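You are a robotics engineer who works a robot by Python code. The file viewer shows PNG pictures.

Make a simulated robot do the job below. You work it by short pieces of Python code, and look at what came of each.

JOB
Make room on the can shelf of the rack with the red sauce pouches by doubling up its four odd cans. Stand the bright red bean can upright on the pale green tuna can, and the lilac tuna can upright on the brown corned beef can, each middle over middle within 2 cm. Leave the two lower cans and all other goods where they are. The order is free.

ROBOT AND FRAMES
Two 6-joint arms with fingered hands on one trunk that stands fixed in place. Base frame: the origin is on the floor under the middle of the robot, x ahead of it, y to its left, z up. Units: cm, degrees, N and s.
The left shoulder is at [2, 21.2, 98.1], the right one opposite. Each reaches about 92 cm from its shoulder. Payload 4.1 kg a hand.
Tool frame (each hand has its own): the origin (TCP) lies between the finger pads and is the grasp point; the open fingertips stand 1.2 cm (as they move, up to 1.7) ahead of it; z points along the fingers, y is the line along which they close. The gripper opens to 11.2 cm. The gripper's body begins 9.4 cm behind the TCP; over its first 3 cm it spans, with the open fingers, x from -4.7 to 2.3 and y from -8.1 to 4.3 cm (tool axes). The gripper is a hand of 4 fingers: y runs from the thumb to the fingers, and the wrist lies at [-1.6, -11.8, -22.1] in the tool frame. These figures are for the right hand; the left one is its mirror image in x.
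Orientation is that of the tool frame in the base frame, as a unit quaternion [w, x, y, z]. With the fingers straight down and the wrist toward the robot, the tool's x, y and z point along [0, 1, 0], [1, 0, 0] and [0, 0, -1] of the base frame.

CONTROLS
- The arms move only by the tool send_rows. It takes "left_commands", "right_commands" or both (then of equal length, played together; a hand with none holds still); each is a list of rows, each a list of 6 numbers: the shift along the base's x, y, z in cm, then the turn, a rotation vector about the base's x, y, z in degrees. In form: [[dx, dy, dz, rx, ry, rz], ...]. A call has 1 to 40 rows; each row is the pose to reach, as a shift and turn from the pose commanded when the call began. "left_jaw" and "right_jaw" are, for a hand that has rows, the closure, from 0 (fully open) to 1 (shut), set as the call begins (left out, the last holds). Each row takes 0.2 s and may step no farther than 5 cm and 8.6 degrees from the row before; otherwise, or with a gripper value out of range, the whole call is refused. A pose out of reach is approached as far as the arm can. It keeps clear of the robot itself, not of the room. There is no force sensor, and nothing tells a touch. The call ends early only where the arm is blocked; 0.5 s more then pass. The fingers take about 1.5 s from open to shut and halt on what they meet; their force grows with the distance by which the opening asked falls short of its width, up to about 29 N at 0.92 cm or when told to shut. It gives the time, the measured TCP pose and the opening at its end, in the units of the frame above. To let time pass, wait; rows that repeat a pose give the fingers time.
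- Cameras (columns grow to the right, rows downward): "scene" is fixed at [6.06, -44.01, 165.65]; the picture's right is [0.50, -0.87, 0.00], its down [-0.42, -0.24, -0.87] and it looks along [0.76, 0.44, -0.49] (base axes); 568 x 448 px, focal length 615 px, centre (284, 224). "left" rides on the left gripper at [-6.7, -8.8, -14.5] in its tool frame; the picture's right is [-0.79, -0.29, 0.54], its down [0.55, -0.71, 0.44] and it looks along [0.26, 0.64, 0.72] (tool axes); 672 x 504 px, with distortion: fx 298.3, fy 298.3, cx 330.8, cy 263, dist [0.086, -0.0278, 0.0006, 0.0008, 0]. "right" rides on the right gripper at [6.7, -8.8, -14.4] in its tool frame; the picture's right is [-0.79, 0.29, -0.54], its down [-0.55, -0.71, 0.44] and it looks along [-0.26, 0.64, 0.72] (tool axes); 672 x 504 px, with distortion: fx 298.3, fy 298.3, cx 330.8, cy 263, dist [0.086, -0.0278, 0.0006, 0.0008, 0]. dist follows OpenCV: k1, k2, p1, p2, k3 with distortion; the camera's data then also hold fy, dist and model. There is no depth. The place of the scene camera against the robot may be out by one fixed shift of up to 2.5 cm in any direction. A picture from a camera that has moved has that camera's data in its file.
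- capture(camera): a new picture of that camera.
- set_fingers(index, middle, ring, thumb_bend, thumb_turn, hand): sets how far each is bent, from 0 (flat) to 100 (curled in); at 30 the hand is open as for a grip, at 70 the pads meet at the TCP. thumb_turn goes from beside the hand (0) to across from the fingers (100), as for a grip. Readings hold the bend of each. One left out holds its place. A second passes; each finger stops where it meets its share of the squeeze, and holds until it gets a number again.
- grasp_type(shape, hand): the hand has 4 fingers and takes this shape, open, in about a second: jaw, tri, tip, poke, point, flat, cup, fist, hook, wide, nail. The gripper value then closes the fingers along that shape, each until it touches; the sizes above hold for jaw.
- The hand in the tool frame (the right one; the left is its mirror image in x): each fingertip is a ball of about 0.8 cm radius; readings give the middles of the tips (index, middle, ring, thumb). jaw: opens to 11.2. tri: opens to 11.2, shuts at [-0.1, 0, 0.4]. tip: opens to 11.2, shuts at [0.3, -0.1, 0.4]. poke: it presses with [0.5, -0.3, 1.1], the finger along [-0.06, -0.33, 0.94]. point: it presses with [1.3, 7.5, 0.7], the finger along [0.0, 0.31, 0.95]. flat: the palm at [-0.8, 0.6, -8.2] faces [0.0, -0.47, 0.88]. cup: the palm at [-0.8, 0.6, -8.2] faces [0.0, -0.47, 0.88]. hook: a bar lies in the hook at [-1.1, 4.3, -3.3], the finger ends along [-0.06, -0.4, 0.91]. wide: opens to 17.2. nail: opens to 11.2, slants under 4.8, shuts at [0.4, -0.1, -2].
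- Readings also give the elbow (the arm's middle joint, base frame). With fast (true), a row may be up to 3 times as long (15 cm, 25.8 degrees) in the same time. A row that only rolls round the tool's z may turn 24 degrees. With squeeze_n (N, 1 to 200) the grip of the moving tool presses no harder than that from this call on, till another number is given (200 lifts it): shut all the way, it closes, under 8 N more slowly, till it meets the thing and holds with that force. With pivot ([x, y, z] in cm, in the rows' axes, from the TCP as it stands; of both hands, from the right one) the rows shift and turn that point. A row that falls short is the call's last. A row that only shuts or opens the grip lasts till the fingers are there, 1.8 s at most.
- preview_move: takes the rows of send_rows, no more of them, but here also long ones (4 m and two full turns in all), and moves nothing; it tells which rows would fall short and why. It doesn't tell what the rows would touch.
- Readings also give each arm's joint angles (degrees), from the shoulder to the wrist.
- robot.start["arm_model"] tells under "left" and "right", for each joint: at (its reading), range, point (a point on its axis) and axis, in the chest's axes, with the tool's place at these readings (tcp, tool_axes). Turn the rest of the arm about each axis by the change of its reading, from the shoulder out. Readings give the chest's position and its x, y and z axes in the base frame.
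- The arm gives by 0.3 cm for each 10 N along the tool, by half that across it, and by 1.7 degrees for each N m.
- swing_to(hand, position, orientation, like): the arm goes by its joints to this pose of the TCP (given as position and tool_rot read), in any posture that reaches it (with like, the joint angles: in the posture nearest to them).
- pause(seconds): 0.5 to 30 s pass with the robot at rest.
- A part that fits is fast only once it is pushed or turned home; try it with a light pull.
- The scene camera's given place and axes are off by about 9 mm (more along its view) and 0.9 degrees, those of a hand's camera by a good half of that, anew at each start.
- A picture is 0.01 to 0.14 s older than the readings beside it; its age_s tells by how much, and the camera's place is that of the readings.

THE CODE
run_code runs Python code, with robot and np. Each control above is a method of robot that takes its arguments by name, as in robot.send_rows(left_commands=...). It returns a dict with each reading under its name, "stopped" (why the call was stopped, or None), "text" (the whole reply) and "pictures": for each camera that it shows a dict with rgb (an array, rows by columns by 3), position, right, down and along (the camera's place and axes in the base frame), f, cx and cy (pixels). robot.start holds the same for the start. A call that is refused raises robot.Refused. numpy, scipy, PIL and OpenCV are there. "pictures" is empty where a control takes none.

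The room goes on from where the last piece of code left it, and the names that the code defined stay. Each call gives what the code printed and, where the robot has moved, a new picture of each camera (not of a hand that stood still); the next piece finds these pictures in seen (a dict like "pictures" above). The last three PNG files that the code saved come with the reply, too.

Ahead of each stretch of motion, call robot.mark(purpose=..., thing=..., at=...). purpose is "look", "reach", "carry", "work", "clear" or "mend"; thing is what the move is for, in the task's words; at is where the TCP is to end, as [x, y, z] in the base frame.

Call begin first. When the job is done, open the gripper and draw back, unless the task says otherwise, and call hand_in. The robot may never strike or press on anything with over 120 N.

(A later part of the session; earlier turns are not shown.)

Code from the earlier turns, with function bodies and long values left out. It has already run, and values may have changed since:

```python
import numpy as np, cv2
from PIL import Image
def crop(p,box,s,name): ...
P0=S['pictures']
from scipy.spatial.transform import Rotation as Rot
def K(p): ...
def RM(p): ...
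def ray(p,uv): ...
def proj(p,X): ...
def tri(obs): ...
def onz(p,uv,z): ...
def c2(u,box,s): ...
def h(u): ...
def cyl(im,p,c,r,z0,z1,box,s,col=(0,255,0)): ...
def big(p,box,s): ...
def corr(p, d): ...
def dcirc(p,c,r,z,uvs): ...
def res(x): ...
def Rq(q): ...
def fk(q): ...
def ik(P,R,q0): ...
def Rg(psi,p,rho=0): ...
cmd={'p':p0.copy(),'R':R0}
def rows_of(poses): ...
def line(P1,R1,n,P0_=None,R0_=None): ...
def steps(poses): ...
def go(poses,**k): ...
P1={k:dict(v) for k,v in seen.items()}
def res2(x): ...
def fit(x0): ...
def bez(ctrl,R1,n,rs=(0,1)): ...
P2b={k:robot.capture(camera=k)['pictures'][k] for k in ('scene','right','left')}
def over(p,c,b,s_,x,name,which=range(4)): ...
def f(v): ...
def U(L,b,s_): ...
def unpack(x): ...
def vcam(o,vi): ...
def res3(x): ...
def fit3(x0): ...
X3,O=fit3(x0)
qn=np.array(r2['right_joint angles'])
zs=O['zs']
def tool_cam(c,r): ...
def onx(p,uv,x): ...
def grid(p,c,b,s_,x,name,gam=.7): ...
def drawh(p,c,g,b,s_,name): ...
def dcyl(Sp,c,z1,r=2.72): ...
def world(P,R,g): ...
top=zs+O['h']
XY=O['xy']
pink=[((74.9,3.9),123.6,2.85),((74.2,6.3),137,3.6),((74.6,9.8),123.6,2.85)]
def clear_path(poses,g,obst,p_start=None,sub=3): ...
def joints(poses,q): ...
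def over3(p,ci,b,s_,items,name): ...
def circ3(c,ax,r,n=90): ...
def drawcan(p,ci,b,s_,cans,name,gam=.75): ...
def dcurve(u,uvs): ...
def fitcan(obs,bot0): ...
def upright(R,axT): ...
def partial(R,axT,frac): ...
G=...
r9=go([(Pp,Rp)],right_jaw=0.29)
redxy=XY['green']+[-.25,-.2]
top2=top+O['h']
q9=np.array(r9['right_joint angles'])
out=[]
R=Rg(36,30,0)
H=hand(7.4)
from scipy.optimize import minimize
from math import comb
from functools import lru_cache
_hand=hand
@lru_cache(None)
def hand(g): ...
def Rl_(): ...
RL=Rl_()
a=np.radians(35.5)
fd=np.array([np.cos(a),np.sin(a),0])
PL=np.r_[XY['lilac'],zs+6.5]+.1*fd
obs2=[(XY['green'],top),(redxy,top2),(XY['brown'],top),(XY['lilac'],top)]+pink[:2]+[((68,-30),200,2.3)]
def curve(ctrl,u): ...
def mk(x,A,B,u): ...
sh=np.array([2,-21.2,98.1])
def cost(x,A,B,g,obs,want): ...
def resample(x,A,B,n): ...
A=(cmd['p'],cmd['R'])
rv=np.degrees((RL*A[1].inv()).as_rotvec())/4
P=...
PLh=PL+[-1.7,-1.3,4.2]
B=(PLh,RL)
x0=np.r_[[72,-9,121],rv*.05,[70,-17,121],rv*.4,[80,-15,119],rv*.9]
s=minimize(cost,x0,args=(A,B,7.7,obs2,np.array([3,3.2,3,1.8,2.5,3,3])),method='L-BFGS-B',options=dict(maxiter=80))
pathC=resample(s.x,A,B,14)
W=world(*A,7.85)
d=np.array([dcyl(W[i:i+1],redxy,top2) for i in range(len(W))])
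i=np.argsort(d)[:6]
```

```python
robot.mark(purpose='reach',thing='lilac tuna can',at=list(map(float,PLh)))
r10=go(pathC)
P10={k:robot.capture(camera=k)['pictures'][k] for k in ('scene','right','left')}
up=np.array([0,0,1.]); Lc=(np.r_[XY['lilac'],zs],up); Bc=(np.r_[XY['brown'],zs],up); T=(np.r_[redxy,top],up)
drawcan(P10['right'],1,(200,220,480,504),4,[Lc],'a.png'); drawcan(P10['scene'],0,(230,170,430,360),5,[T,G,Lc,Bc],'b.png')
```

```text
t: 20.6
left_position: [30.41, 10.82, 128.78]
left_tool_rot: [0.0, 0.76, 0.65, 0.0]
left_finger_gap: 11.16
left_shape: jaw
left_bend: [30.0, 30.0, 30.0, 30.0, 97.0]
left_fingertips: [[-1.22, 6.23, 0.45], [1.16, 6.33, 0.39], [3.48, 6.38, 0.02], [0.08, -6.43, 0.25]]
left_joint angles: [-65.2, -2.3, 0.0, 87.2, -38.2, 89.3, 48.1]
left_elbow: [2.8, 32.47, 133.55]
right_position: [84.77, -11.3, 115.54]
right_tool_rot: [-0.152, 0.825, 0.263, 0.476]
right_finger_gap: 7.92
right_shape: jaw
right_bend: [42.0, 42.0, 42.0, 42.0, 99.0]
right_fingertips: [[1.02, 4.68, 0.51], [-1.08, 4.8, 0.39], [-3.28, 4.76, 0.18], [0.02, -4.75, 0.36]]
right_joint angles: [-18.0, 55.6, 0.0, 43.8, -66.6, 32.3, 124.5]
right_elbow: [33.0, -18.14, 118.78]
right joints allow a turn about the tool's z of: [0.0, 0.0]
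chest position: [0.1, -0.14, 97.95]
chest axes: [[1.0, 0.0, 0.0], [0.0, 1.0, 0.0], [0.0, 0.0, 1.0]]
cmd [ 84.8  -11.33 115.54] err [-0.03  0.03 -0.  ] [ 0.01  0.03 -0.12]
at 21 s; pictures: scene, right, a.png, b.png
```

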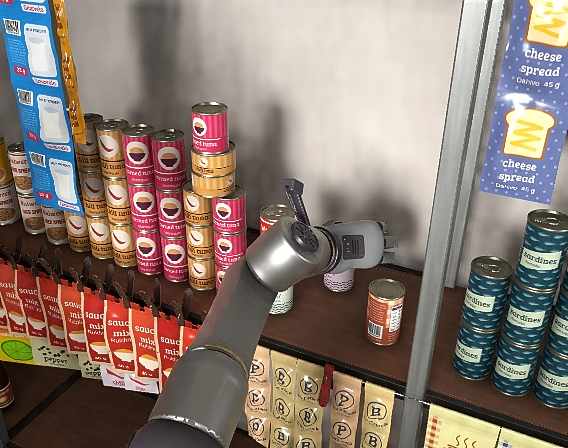

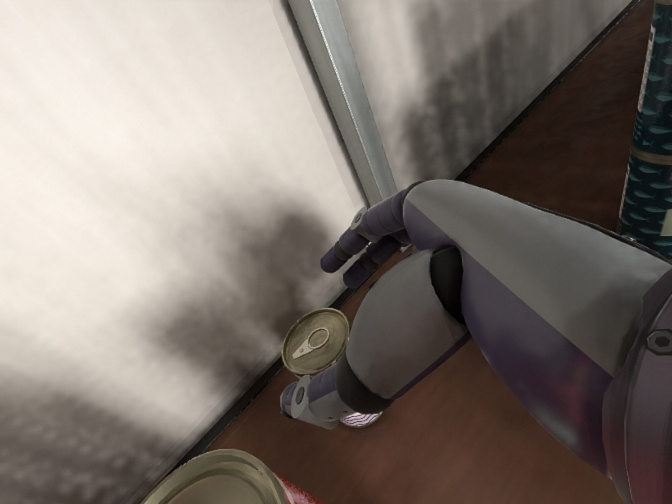

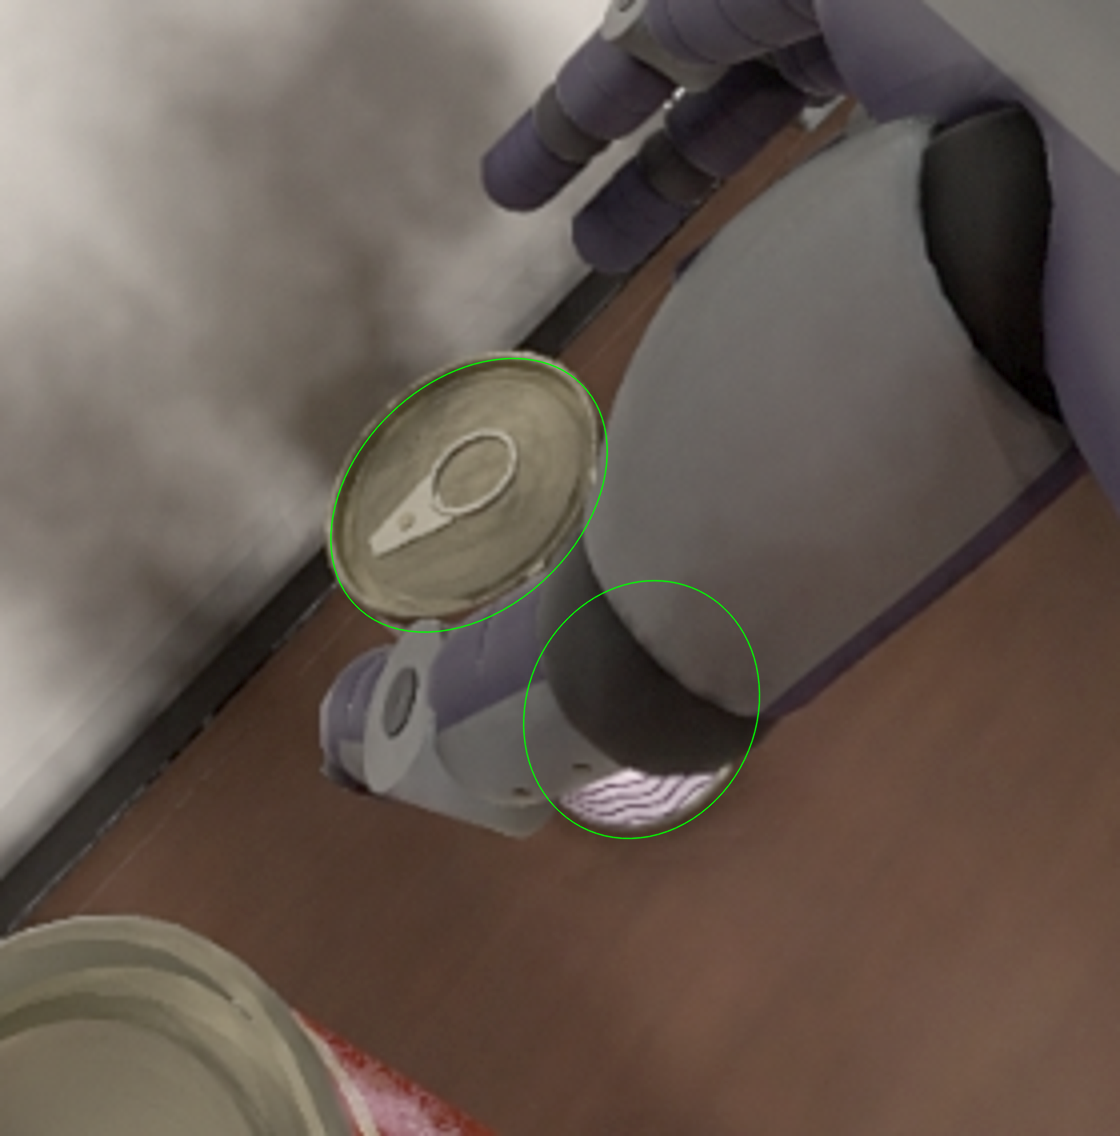

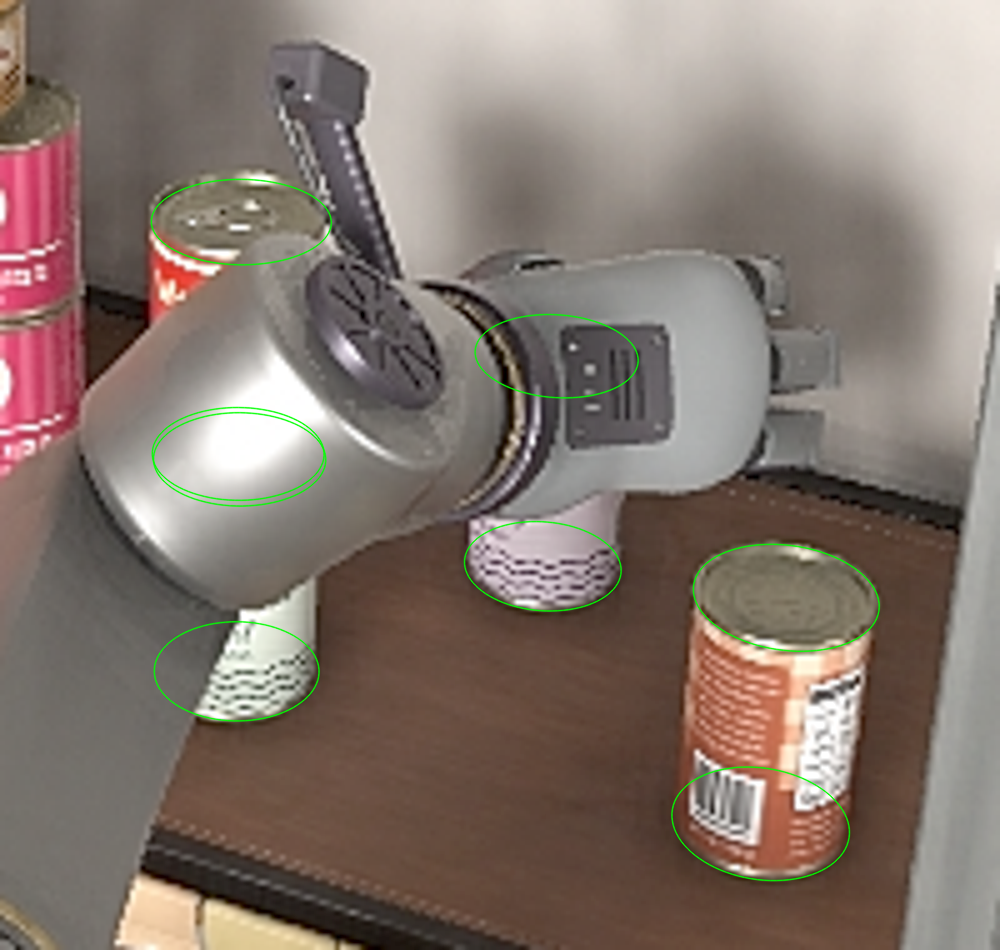

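```python
PL=PL+[.05,0,0]
path=bez([PL+[-.5,-.35,1.9],PL],RL,5)
ca=clear_path(path,7.7,obs2); print(np.c_[np.array([p for p,_ in path]),ca])
pv=robot.preview_move(right_commands=rows_of(path))['text']; print(pv)
if 'fall short' not in pv and ca.min()>.9:
    robot.mark(purpose='reach',thing='lilac tuna can',at=list(map(float,PL)))
    r11=go(path)
    P11={k:robot.capture(camera=k)['pictures'][k] for k in ('scene','right')}
    b11=(230,220,430,450)
    drawcan(P11['right'],1,b11,5,[Lc],'a.png'); drawcan(P11['scene'],0,(230,170,430,360),5,[T,G,Lc,Bc],'b.png')
```

```text
[[ 85.07 -11.12 115.04   3.2    2.09   1.74   1.65   8.99  10.06   9.54]
 [ 85.53 -10.77 114.09   2.8    2.09   1.17   1.35   8.89   9.65   9.8 ]
 [ 86.03 -10.4  112.93   2.53   2.04   0.89   1.22   8.09   9.23  10.16]
 [ 86.39 -10.14 111.91   2.37   2.04   0.9    1.2    7.55   8.94  10.51]
 [ 86.55 -10.03 111.34   2.18   1.52   1.07   1.19   7.32   8.82  10.73]]
every row is in reach
right fingertips at the last pose, as now bent (base frame): [[90.0, -13.3, 112.0], [89.1, -14.0, 110.2], [88.0, -14.8, 108.4], [83.9, -6.0, 111.2]]
at 21 s; pictures: scene
```

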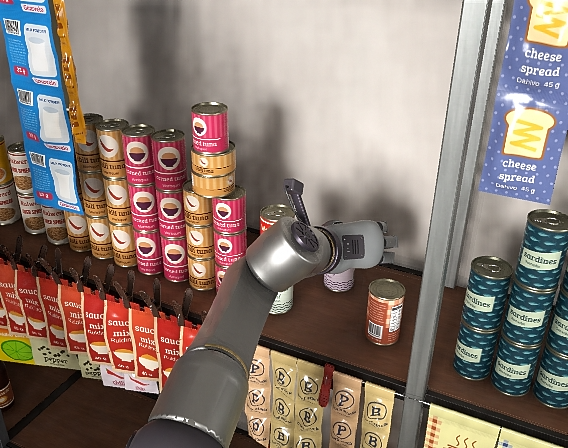

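```python
path=bez([PL+[-.35,-.1,2.8],PL],RL,5)
ca=clear_path(path,7.7,obs2); print(np.c_[np.array([p for p,_ in path]),ca])
pv=robot.preview_move(right_commands=rows_of(path))['text']; print(pv)
if 'fall short' not in pv and ca.min()>.85:
    robot.mark(purpose='reach',thing='lilac tuna can',at=list(map(float,PL)))
    r11=go(path)
    P11={k:robot.capture(camera=k)['pictures'][k] for k in ('scene','right')}
    b11=(230,220,430,450)
    drawcan(P11['right'],1,b11,5,[Lc],'a.png'); drawcan(P11['scene'],0,(230,170,430,360),5,[T,G,Lc,Bc],'b.png')
```

```text
[[ 85.16 -11.02 115.14   3.27   2.09   1.88   1.61   8.94   9.95   9.57]
 [ 85.72 -10.57 114.26   2.93   2.01   1.47   1.26   8.74   9.42   9.94]
 [ 86.2  -10.21 113.05   2.6    1.99   1.17   1.16   7.92   9.03  10.37]
 [ 86.46 -10.06 111.95   2.36   2.     1.1    1.16   7.47   8.86  10.67]
 [ 86.55 -10.03 111.34   2.18   1.52   1.14   1.18   7.32   8.82  10.78]]
every row is in reach
right fingertips at the last pose, as now bent (base frame): [[90.0, -13.3, 112.0], [89.1, -14.0, 110.2], [88.0, -14.8, 108.4], [83.9, -6.0, 111.2]]
t: 22.0
left_position: [30.41, 10.83, 128.78]
left_tool_rot: [0.0, 0.76, 0.65, 0.0]
left_finger_gap: 11.16
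left_shape: jaw
left_bend: [30.0, 30.0, 30.0, 30.0, 97.0]
left_fingertips: [[-1.22, 6.23, 0.45], [1.16, 6.33, 0.39], [3.48, 6.38, 0.02], [0.08, -6.43, 0.25]]
left_joint angles: [-65.1, -2.3, 0.0, 87.2, -38.2, 89.3, 48.1]
left_elbow: [2.8, 32.47, 133.55]
right_position: [86.54, -10.0, 111.34]
right_tool_rot: [-0.152, 0.825, 0.263, 0.476]
right_finger_gap: 7.92
right_shape: jaw
right_bend: [42.0, 42.0, 42.0, 42.0, 99.0]
right_fingertips: [[1.02, 4.68, 0.51], [-1.08, 4.8, 0.39], [-3.28, 4.76, 0.18], [0.02, -4.75, 0.36]]
right_joint angles: [-16.7, 59.8, 0.0, 43.6, -72.6, 29.8, 131.1]
right_elbow: [34.48, -17.26, 115.96]
right joints allow a turn about the tool's z of: [0.0, 0.0]
chest position: [0.1, -0.14, 97.95]
chest axes: [[1.0, 0.0, 0.0], [0.0, 1.0, 0.0], [0.0, 0.0, 1.0]]
cmd [ 86.55 -10.03 111.34] err [-0.01  0.03 -0.  ] [ 0.01  0.03 -0.12]
at 22 s; pictures: scene, right, a.png, b.png
```

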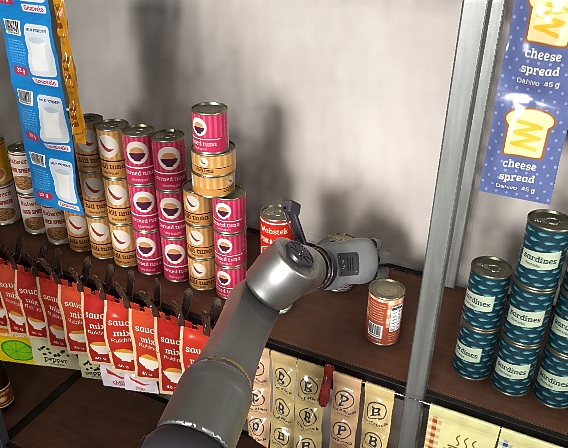

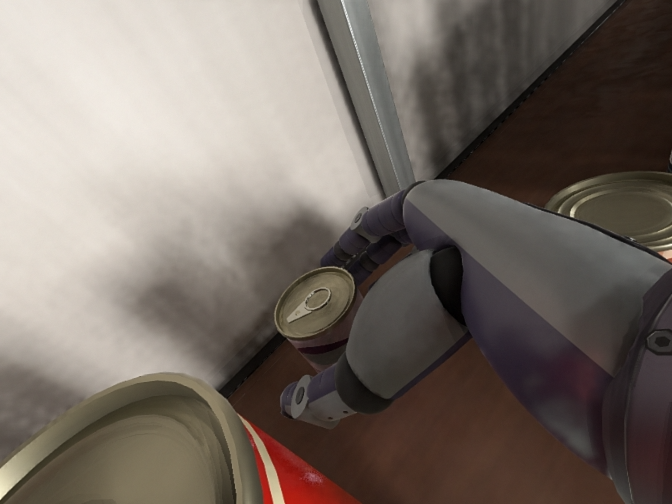

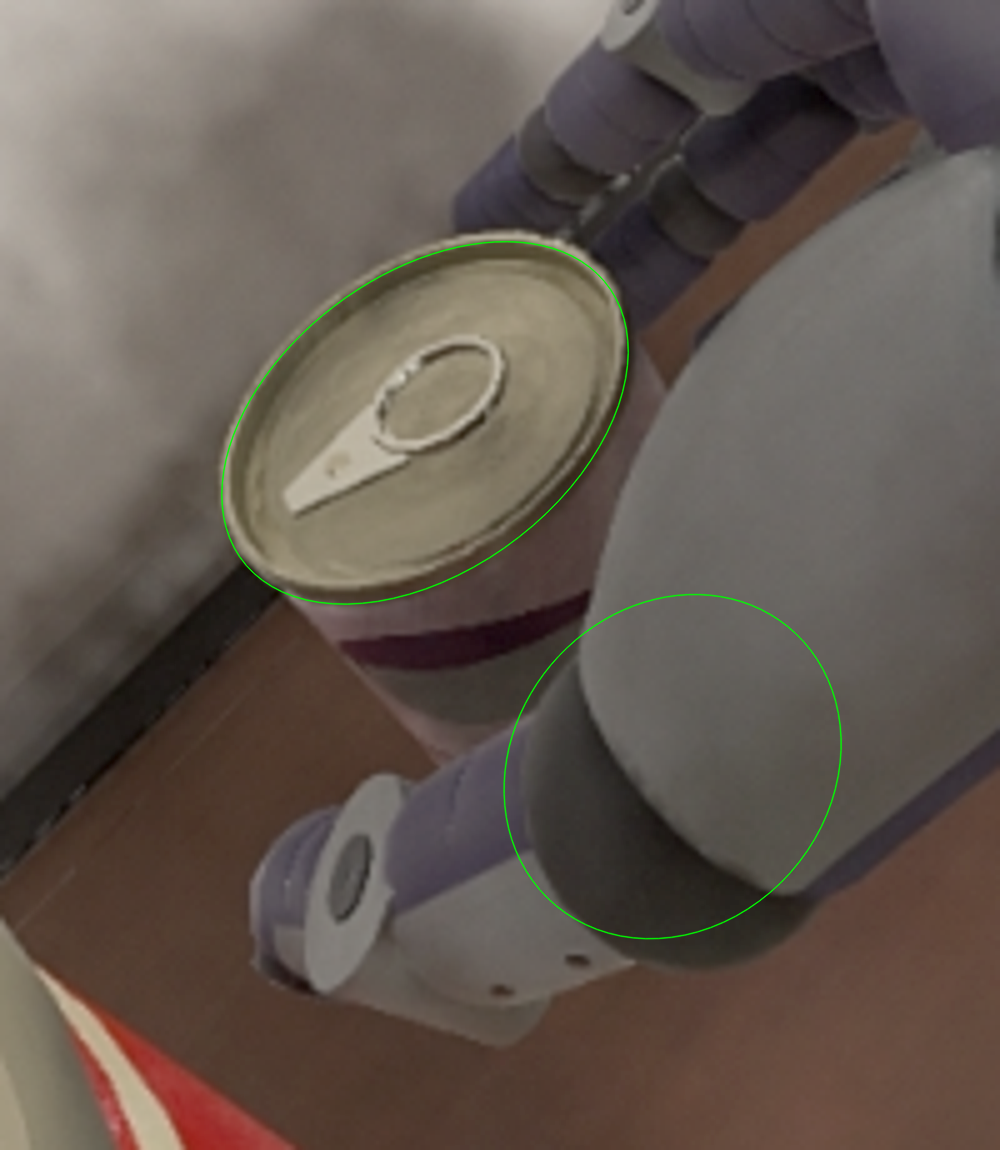

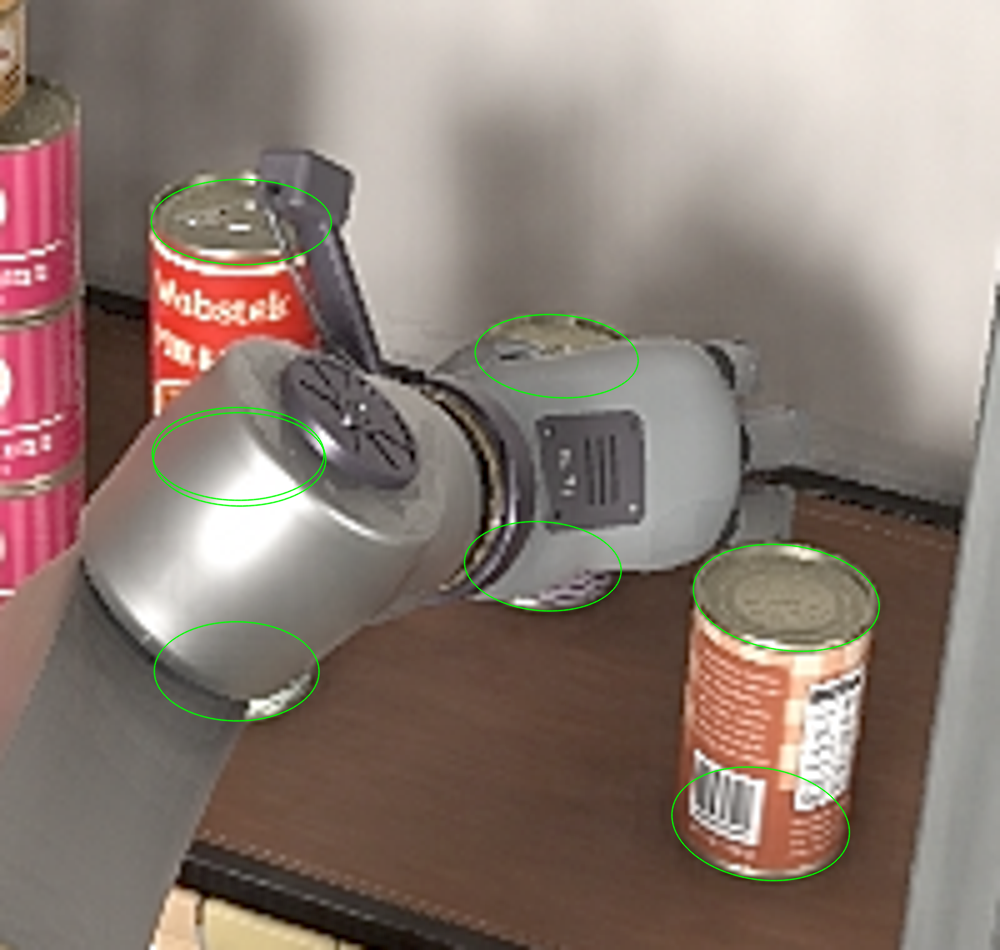

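```python
r12=go([(PL,RL)],right_jaw=1.0,squeeze_n=14)
P12={k:robot.capture(camera=k)['pictures'][k] for k in ('scene','right')}
Rm=Rq(r12['right_tool_rot']); tw=np.array(r12['right_position'])+Rm.apply(np.array(r12['right_fingertips']))
print(np.hypot(*(tw[:,:2]-XY['lilac']).T),tw[:,2]-zs,np.degrees(np.arctan2(tw[:,1]-XY['lilac'][1],tw[:,0]-XY['lilac'][0])))
drawcan(P12['right'],1,b11,4,[Lc],'a.png')
def post(p,ci,b,s_,name,box=(66.6,69.8,-32.2,-29.1)):
    im=big(p,b,s_); c=corr(p,O['cam'][ci])
    for x_,y_,col in ((box[0],box[3],(0,255,0)),(box[1],box[3],(255,255,0)),(box[0],box[2],(0,255,255))):
        u=(proj(c,[[x_,y_,z] for z in np.linspace(zs,130,20)])-b[:2]+.5)*s_; cv2.polylines(im,[u.astype(np.int32)],False,col,1,cv2.LINE_AA)
    Image.fromarray(im).save(name)
post(P1['right'],1,(260,0,440,300),3,'b.png'); post(P2b['right'],1,(330,0,530,220),4,'c.png')
cS=corr(P0['scene'],O['cam'][0]); cR=corr(P1['right'],O['cam'][1])
print('sardine top',tri([(cS,h((982,535))),(cR,(311,146))]),'post L',onz(cS,h((810,790)),zs),onz(cS,h((857,797)),zs))
```

```text
t: 23.9
left_position: [30.41, 10.83, 128.78]
left_tool_rot: [0.0, 0.76, 0.65, 0.0]
left_finger_gap: 11.16
left_shape: jaw
left_bend: [30.0, 30.0, 30.0, 30.0, 97.0]
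left_fingertips: [[-1.22, 6.23, 0.45], [1.16, 6.33, 0.39], [3.48, 6.38, 0.02], [0.08, -6.43, 0.25]]
left_joint angles: [-65.1, -2.3, 0.0, 87.2, -38.2, 89.3, 48.1]
left_elbow: [2.8, 32.47, 133.55]
right_position: [86.52, -9.97, 111.36]
right_tool_rot: [-0.152, 0.825, 0.263, 0.476]
right_finger_gap: 4.67
right_shape: jaw
right_bend: [55.0, 54.0, 56.0, 53.0, 100.0]
right_fingertips: [[0.89, 2.77, 0.42], [-1.1, 3.04, 0.36], [-3.14, 2.69, -0.02], [0.14, -3.39, 0.25]]
right_joint angles: [-16.7, 59.8, 0.0, 43.6, -72.5, 29.8, 131.0]
right_elbow: [34.48, -17.26, 115.96]
right joints allow a turn about the tool's z of: [0.0, 0.0]
chest position: [0.1, -0.14, 97.95]
chest axes: [[1.0, 0.0001, 0.0], [-0.0001, 1.0, 0.0], [0.0, 0.0, 1.0]]
cmd [ 86.55 -10.03 111.34] err [-0.03  0.06  0.02] [ 0.01  0.03 -0.12]
[2.9  3.01 3.02 3.45] [7.08 5.39 3.81 6.52] [-35.36 -56.37 -83.12 118.16]
sardine top (array([ 76.81, -35.61, 121.9 ]), [0.13, 0.13]) post L [ 66.96 -29.42 104.84] [ 67.96 -32.39 104.84]
at 24 s; pictures: scene, right, a.png, b.png, c.png
```

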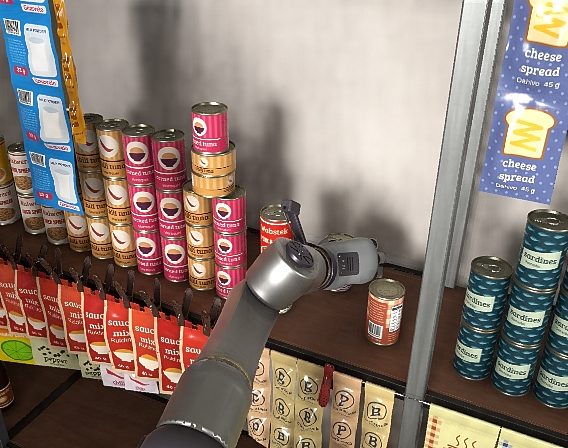

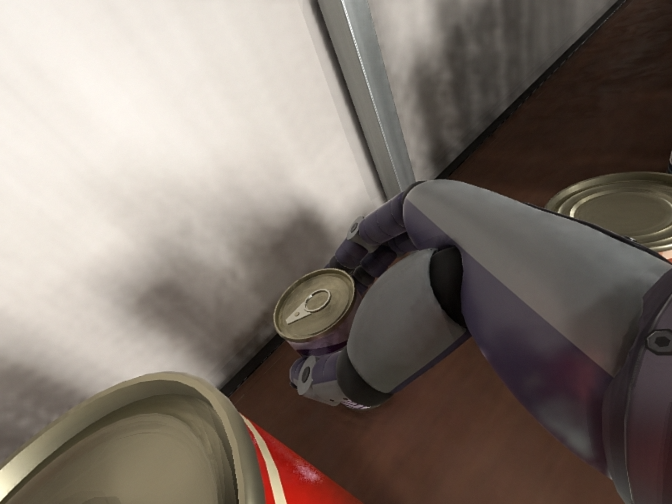

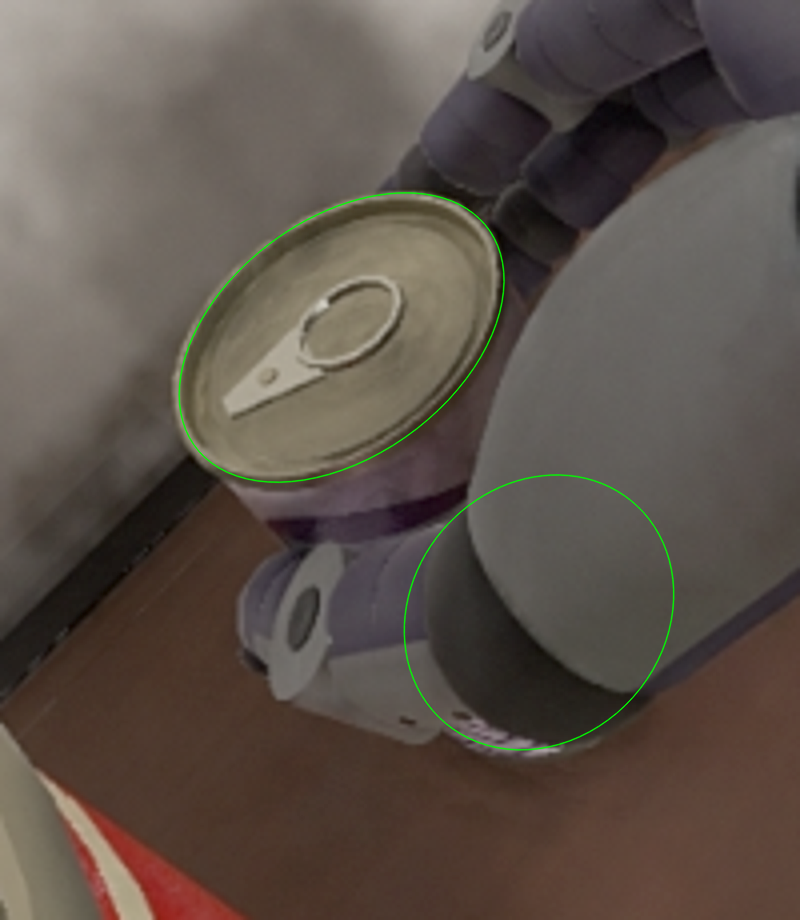

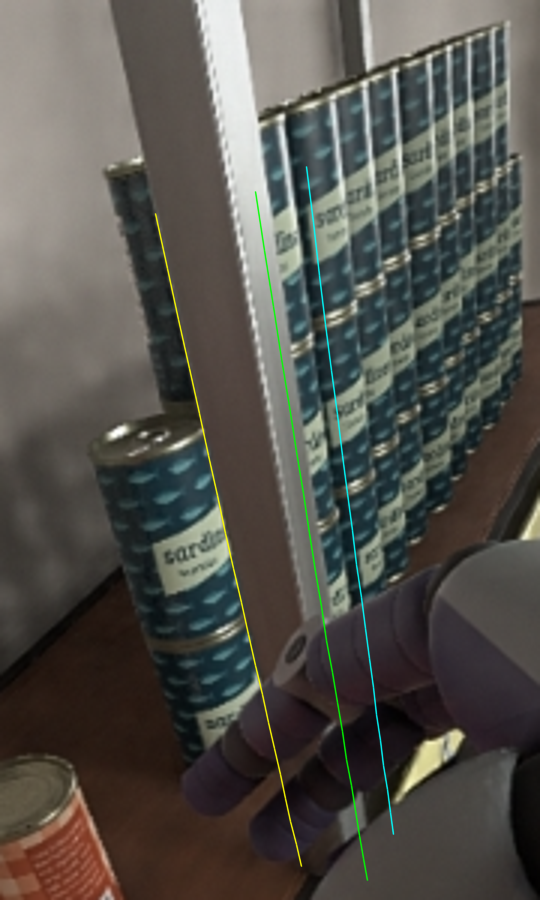

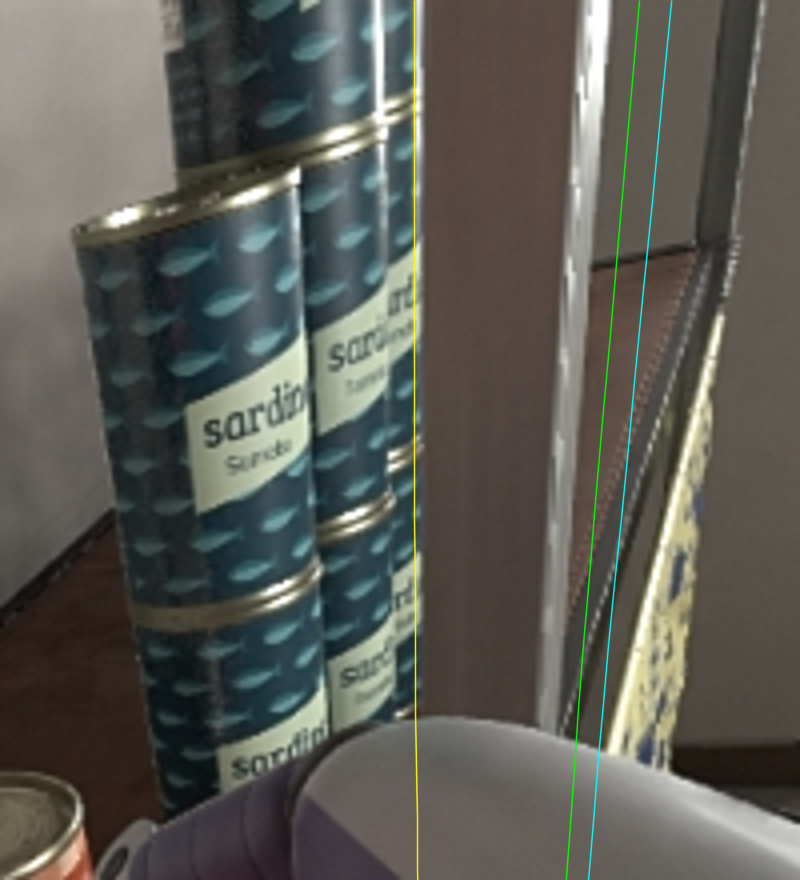

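```python
lil=XY['lilac']+[-.05,.15]
offL=Rm.inv().apply(np.r_[lil,zs]-r12['right_position']); axL=Rm.inv().apply(up)
_h2=hand
canpts=np.vstack([np.c_[circ3(offL+k*axL,axL,2.7,13),np.zeros(13)] for k in (0,4,8.5)])
def worldc(P,R,g,held=True):
    H=np.vstack([_h2(g),canpts]) if held else _h2(g); return np.c_[R.apply(H[:,:3])+P,H[:,3]]
postO=[((68.0,-29.9),200,.8),((69.2,-29.9),200,.8),((68.6,-30.5),200,1.3)]; sard=[((76.8,-35.6),122,2.75)]
for psi in (0,5,10,15,20):
    R=Rg(psi,30,0); P=np.r_[XY['brown'],top]-R.apply(offL); W=worldc(P,R,7.8,False); q,e=ik(P+[0,0,2],R,qn); q2,e=ik(P,R,qn)
    print(psi,np.array([dcyl(W,*o) for o in postO+sard+[(redxy,top2+.15)]]),q[3:],q2[6])
RB=Rg(8,30,0); PBh=np.r_[XY['brown'],top+2.0]-RB.apply(offL)
obs3=[(XY['green'],top),(redxy,top2+.15),(XY['brown'],top)]+postO+sard
_world=world; world=worldc
def cost2(x,A,B,g,obs,want):
    u=np.linspace(0,1,26); C,ps=mk(x,A,B,u); c=0
    D=np.diff(C*[1,1,1,.2,.2,.2],axis=0); c+=.3*np.linalg.norm(D,axis=1).sum()+3*(np.diff(D,axis=0)**2).sum()
    for P,R in ps[1:-1]:
        W=world(P,R,g); d=np.array([dcyl(W,*o) for o in obs]); c+=(np.maximum(want-d,0)**3).sum()*1.5
        c+=3*max(np.linalg.norm(P+R.apply([-1.6,-11.8,-22.1])-sh)-66.0,0)**2
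    x3=x.reshape(-1,6); c+=2*((x3[0,:2]-A[0][:2]-[-.6,-.2])**2).sum()+2*max(A[0][2]+4-x3[0,2],0)**2+(x3[:,3:5]**2).sum()*5
    return c
A=(cmd['p'],cmd['R']); B=(PBh,RB); rv=np.degrees((RB*A[1].inv()).as_rotvec())/4
x0=np.r_[PL+[-.6,-.2,5],rv*0,[83,-14,123],rv*.4,[79,-20,123],rv*.9]
s=minimize(cost2,x0,args=(A,B,5.0,obs3,np.array([2.8,2.8,2.2,3,3,3,3])),method='L-BFGS-B',options=dict(maxiter=80))
pathD=resample(s.x,A,B,12); print(steps(pathD))
print(np.c_[np.array([p for p,_ in pathD]),clear_path(pathD,5.0,obs3)]); print(joints(pathD,np.array(r12['right_joint angles'])))
print(robot.preview_move(right_commands=rows_of(pathD))['text'])
```

```text
0 [2.56 1.75 2.09 4.23 8.49] [ 49.24 -82.78  66.98 150.23] 156.11033493629026
5 [2.39 1.67 2.01 3.69 8.67] [ 56.92 -83.62  60.85 151.3 ] 156.69967867013025
10 [1.76 1.49 1.77 3.22 8.9 ] [ 62.2  -84.12  54.75 150.91] 156.30287867531842
15 [1.17 0.94 1.1  2.83 9.18] [ 65.93 -84.14  48.66 149.44] 155.07557766512912
20 [0.75 0.3  0.54 2.54 9.44] [ 68.43 -83.4   42.59 146.84] 152.96270458020405
(np.float64(2.537128533630302), np.float64(6.961830030917773))
[[ 86.43 -10.09 112.23   2.29   1.7    1.07  11.8   11.79  11.9   14.21]
 [ 86.09 -10.36 113.57   2.66   2.15   1.05  11.17  11.19  11.28  13.79]
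 [ 85.41 -10.97 115.22   3.07   2.3    1.36  10.4   10.43  10.5   13.03]
 [ 84.37 -11.93 116.97   3.92   2.44   2.37   9.59   9.62   9.69  11.97]
 [ 83.08 -13.2  118.66   5.3    2.49   3.39   8.86   9.01   9.02  10.78]
 [ 81.64 -14.63 120.18   6.29   2.89   2.99   8.3    7.76   8.07   9.76]
 [ 80.22 -16.11 121.46   6.88   3.7    1.91   6.65   6.03   6.35   8.94]
 [ 79.02 -17.5  122.38   7.94   4.75   1.98   5.15   4.67   4.95   7.67]
 [ 78.33 -18.68 122.73   9.1    5.79   2.66   4.42   4.13   4.33   6.72]
 [ 78.15 -19.85 122.36  10.11   6.59   2.52   3.89   3.7    3.86   5.79]
 [ 77.8  -21.1  122.    11.11   7.47   2.16   2.85   2.73   2.85   4.71]
 [ 77.45 -21.94 121.84  12.09   8.47   2.     2.03   1.87   2.06   4.  ]]
[[ 41.56 -68.43  29.94 126.19   0.  ]
 [ 39.28 -63.21  30.49 120.08   0.  ]
 [ 39.63 -60.43  30.94 116.82   0.  ]
 [ 43.55 -61.69  31.03 118.28   0.  ]
 [ 49.06 -65.74  31.66 123.07   0.  ]
 [ 54.29 -70.76  33.68 129.28   0.  ]
 [ 58.19 -75.35  37.54 135.47   0.  ]
 [ 59.89 -78.77  43.45 140.86   0.  ]
 [ 58.25 -80.72  50.99 144.87   0.  ]
 [ 55.92 -81.84  56.47 147.45   0.  ]
 [ 57.95 -83.09  57.42 149.74   0.  ]
 [ 60.3  -83.97  57.19 151.21   0.  ]]
every row is in reach
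right fingertips at the last pose, as now bent (base frame): [[78.6, -24.6, 122.4], [77.6, -24.9, 120.7], [76.2, -24.8, 119.2], [77.2, -18.5, 121.8]]
at 24 s; pictures: scene
```

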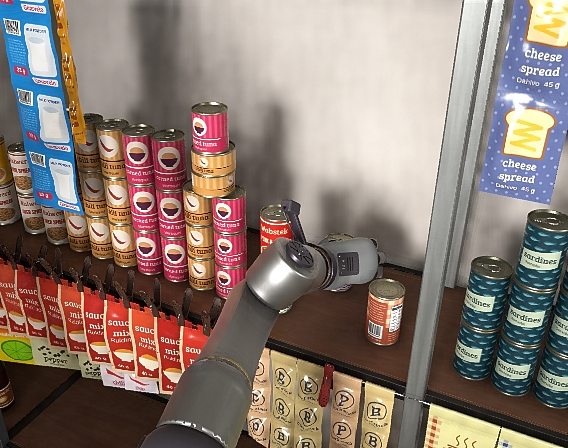

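```python
pathD=resample(s.x,A,B,13)
robot.mark(purpose='carry',thing='lilac tuna can',at=list(map(float,PBh)))
r13=go(pathD)
P13={k:robot.capture(camera=k)['pictures'][k] for k in ('scene','right','left')}
R13=Rq(r13['right_tool_rot']); bot=np.array(r13['right_position'])+R13.apply(offL); ax=R13.apply(axL); print(bot,ax)
b13=(255,245,455,485); bs13=(335,205,445,355); bl13=(330,0,470,120)
drawcan(P13['right'],1,b13,5,[(bot,ax),Bc],'a.png'); drawcan(P13['scene'],0,bs13,7,[(bot,ax),Bc],'b.png'); drawcan(P13['left'],2,bl13,6,[(bot,ax),Bc],'c.png',1)
```

```text
t: 27.0
left_position: [30.41, 10.83, 128.78]
left_tool_rot: [0.0, 0.76, 0.65, 0.0]
left_finger_gap: 11.16
left_shape: jaw
left_bend: [30.0, 30.0, 30.0, 30.0, 97.0]
left_fingertips: [[-1.22, 6.23, 0.45], [1.16, 6.33, 0.39], [3.48, 6.38, 0.02], [0.08, -6.43, 0.25]]
left_joint angles: [-65.1, -2.3, 0.0, 87.2, -38.2, 89.3, 48.1]
left_elbow: [2.8, 32.47, 133.55]
right_position: [77.23, -21.99, 121.78]
right_tool_rot: [-0.037, 0.863, 0.061, 0.5]
right_finger_gap: 4.45
right_shape: jaw
right_bend: [56.0, 54.0, 57.0, 55.0, 100.0]
right_fingertips: [[0.89, 2.77, 0.42], [-1.06, 2.91, 0.5], [-3.14, 2.69, -0.02], [0.02, -3.28, 0.37]]
right_joint angles: [-20.1, 41.7, 0.0, 61.5, -84.5, 56.6, 152.0]
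right_elbow: [27.98, -21.15, 125.04]
right joints allow a turn about the tool's z of: [10.0, -60.0]
chest position: [0.1, -0.14, 97.95]
chest axes: [[1.0, 0.0001, 0.0], [-0.0001, 1.0, 0.0], [0.0, 0.0, 1.0]]
cmd [ 77.45 -21.94 121.84] err [-0.22 -0.05 -0.06] [ 0.19 -0.16  0.18]
[ 77.13 -21.87 115.26] [-0. -0.  1.]
at 27 s; pictures: scene, right, a.png, b.png, c.png
```

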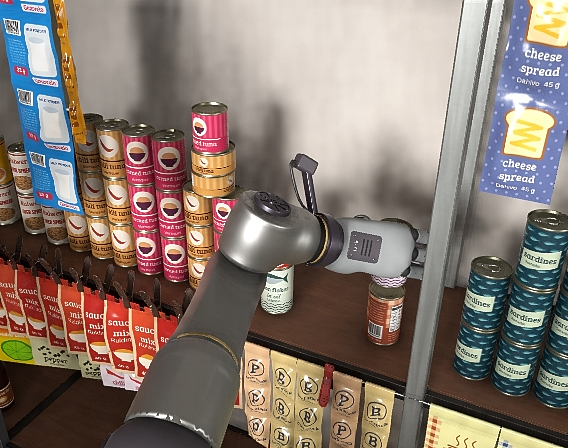

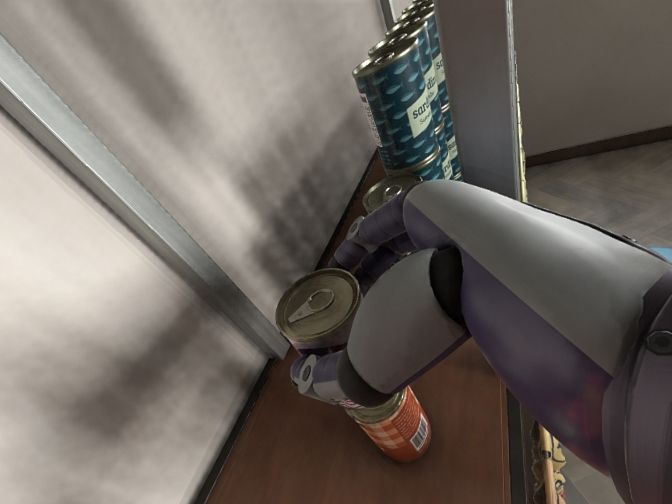

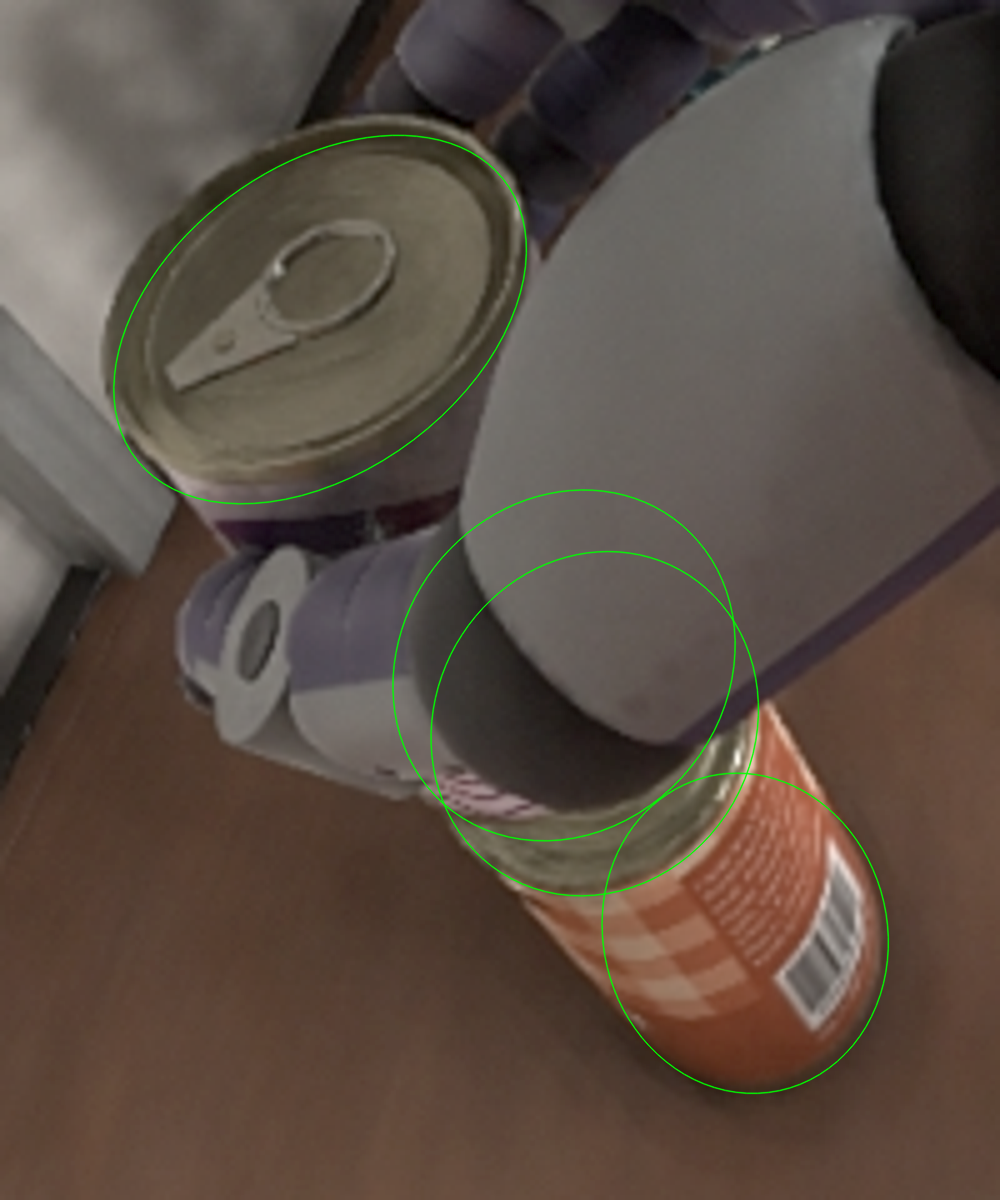

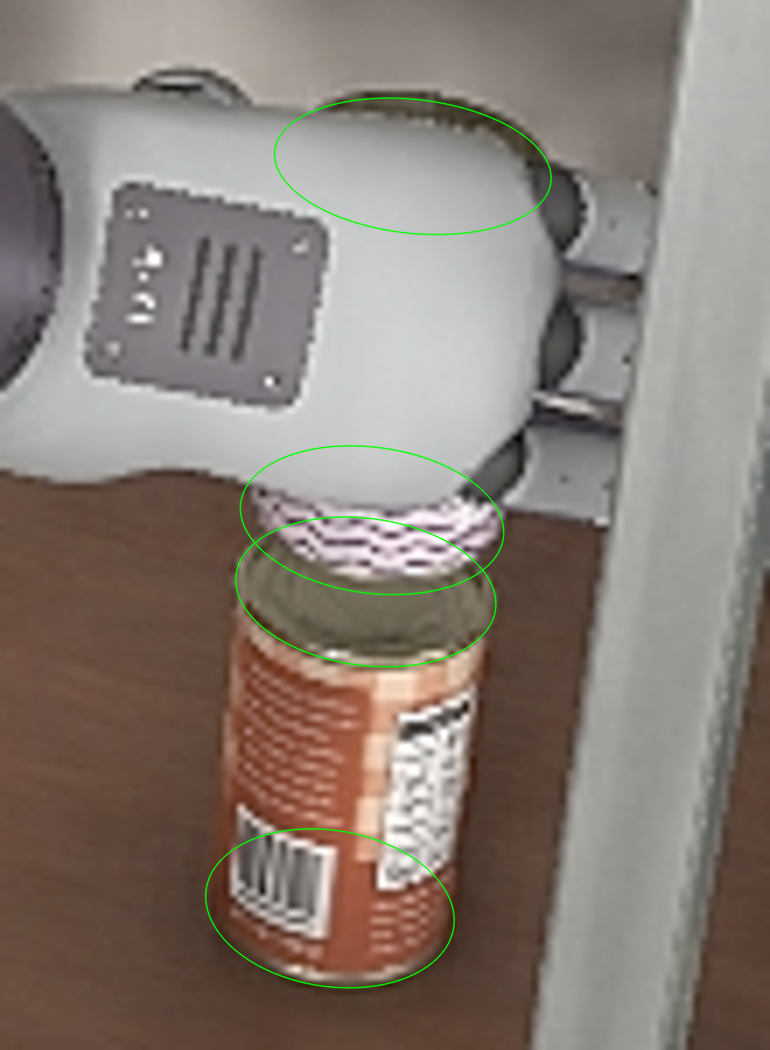

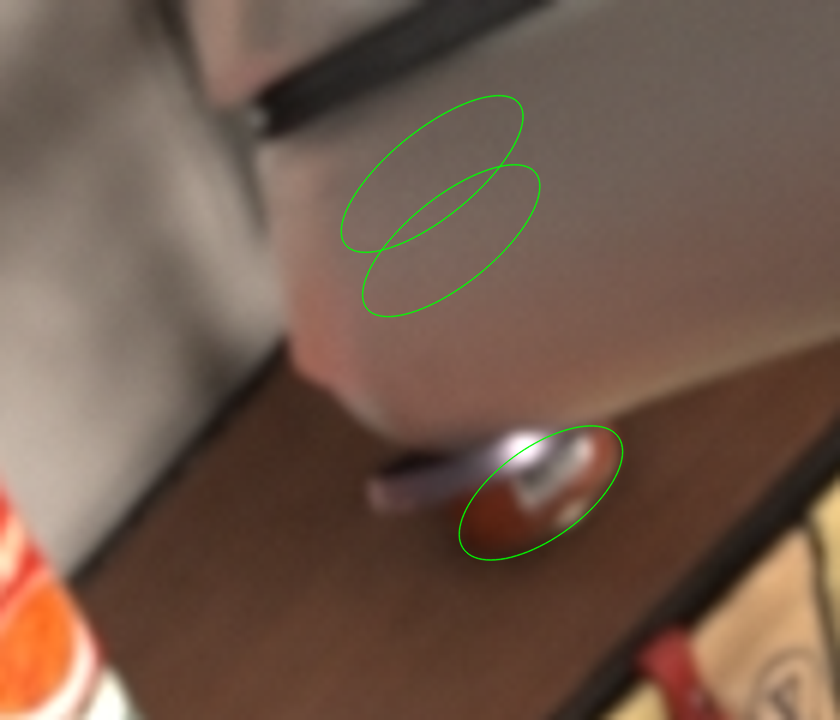

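```python
cr=corr(P13['right'],O['cam'][1]); csn=corr(P13['scene'],O['cam'][0])
ob13=[(cr,U([(103,355),(120,290),(175,215),(250,152),(320,122),(385,114),(460,128),(510,175),(526,235),(505,320),(440,395),(350,455),(250,484),(175,472),(120,420)],b13,5),U([(430,790),(470,815),(520,827),(580,820)],b13,5),[]),
(csn,U([(320,107),(400,91),(480,107),(535,150)],bs13,7),U([(255,510),(290,555),(380,585),(460,570),(503,530)],bs13,7),[])]
bot13,ax13=fitcan(ob13,bot)
drawcan(P13['right'],1,b13,5,[(bot13,ax13),Bc],'a.png'); drawcan(P13['scene'],0,bs13,7,[(bot13,ax13),Bc],'b.png')
print(XY['brown'],top)
```

```text
bottom [ 77.25 -21.86 115.58] axis [ -27.  -12. 1000.] tilt 1.6800630408815425 sd [0.08 0.03 0.05] [0.42 0.25] rms 0.7295082441031289
[ 77.33 -21.85] 113.31739720073429
at 27 s; pictures: a.png, b.png
```

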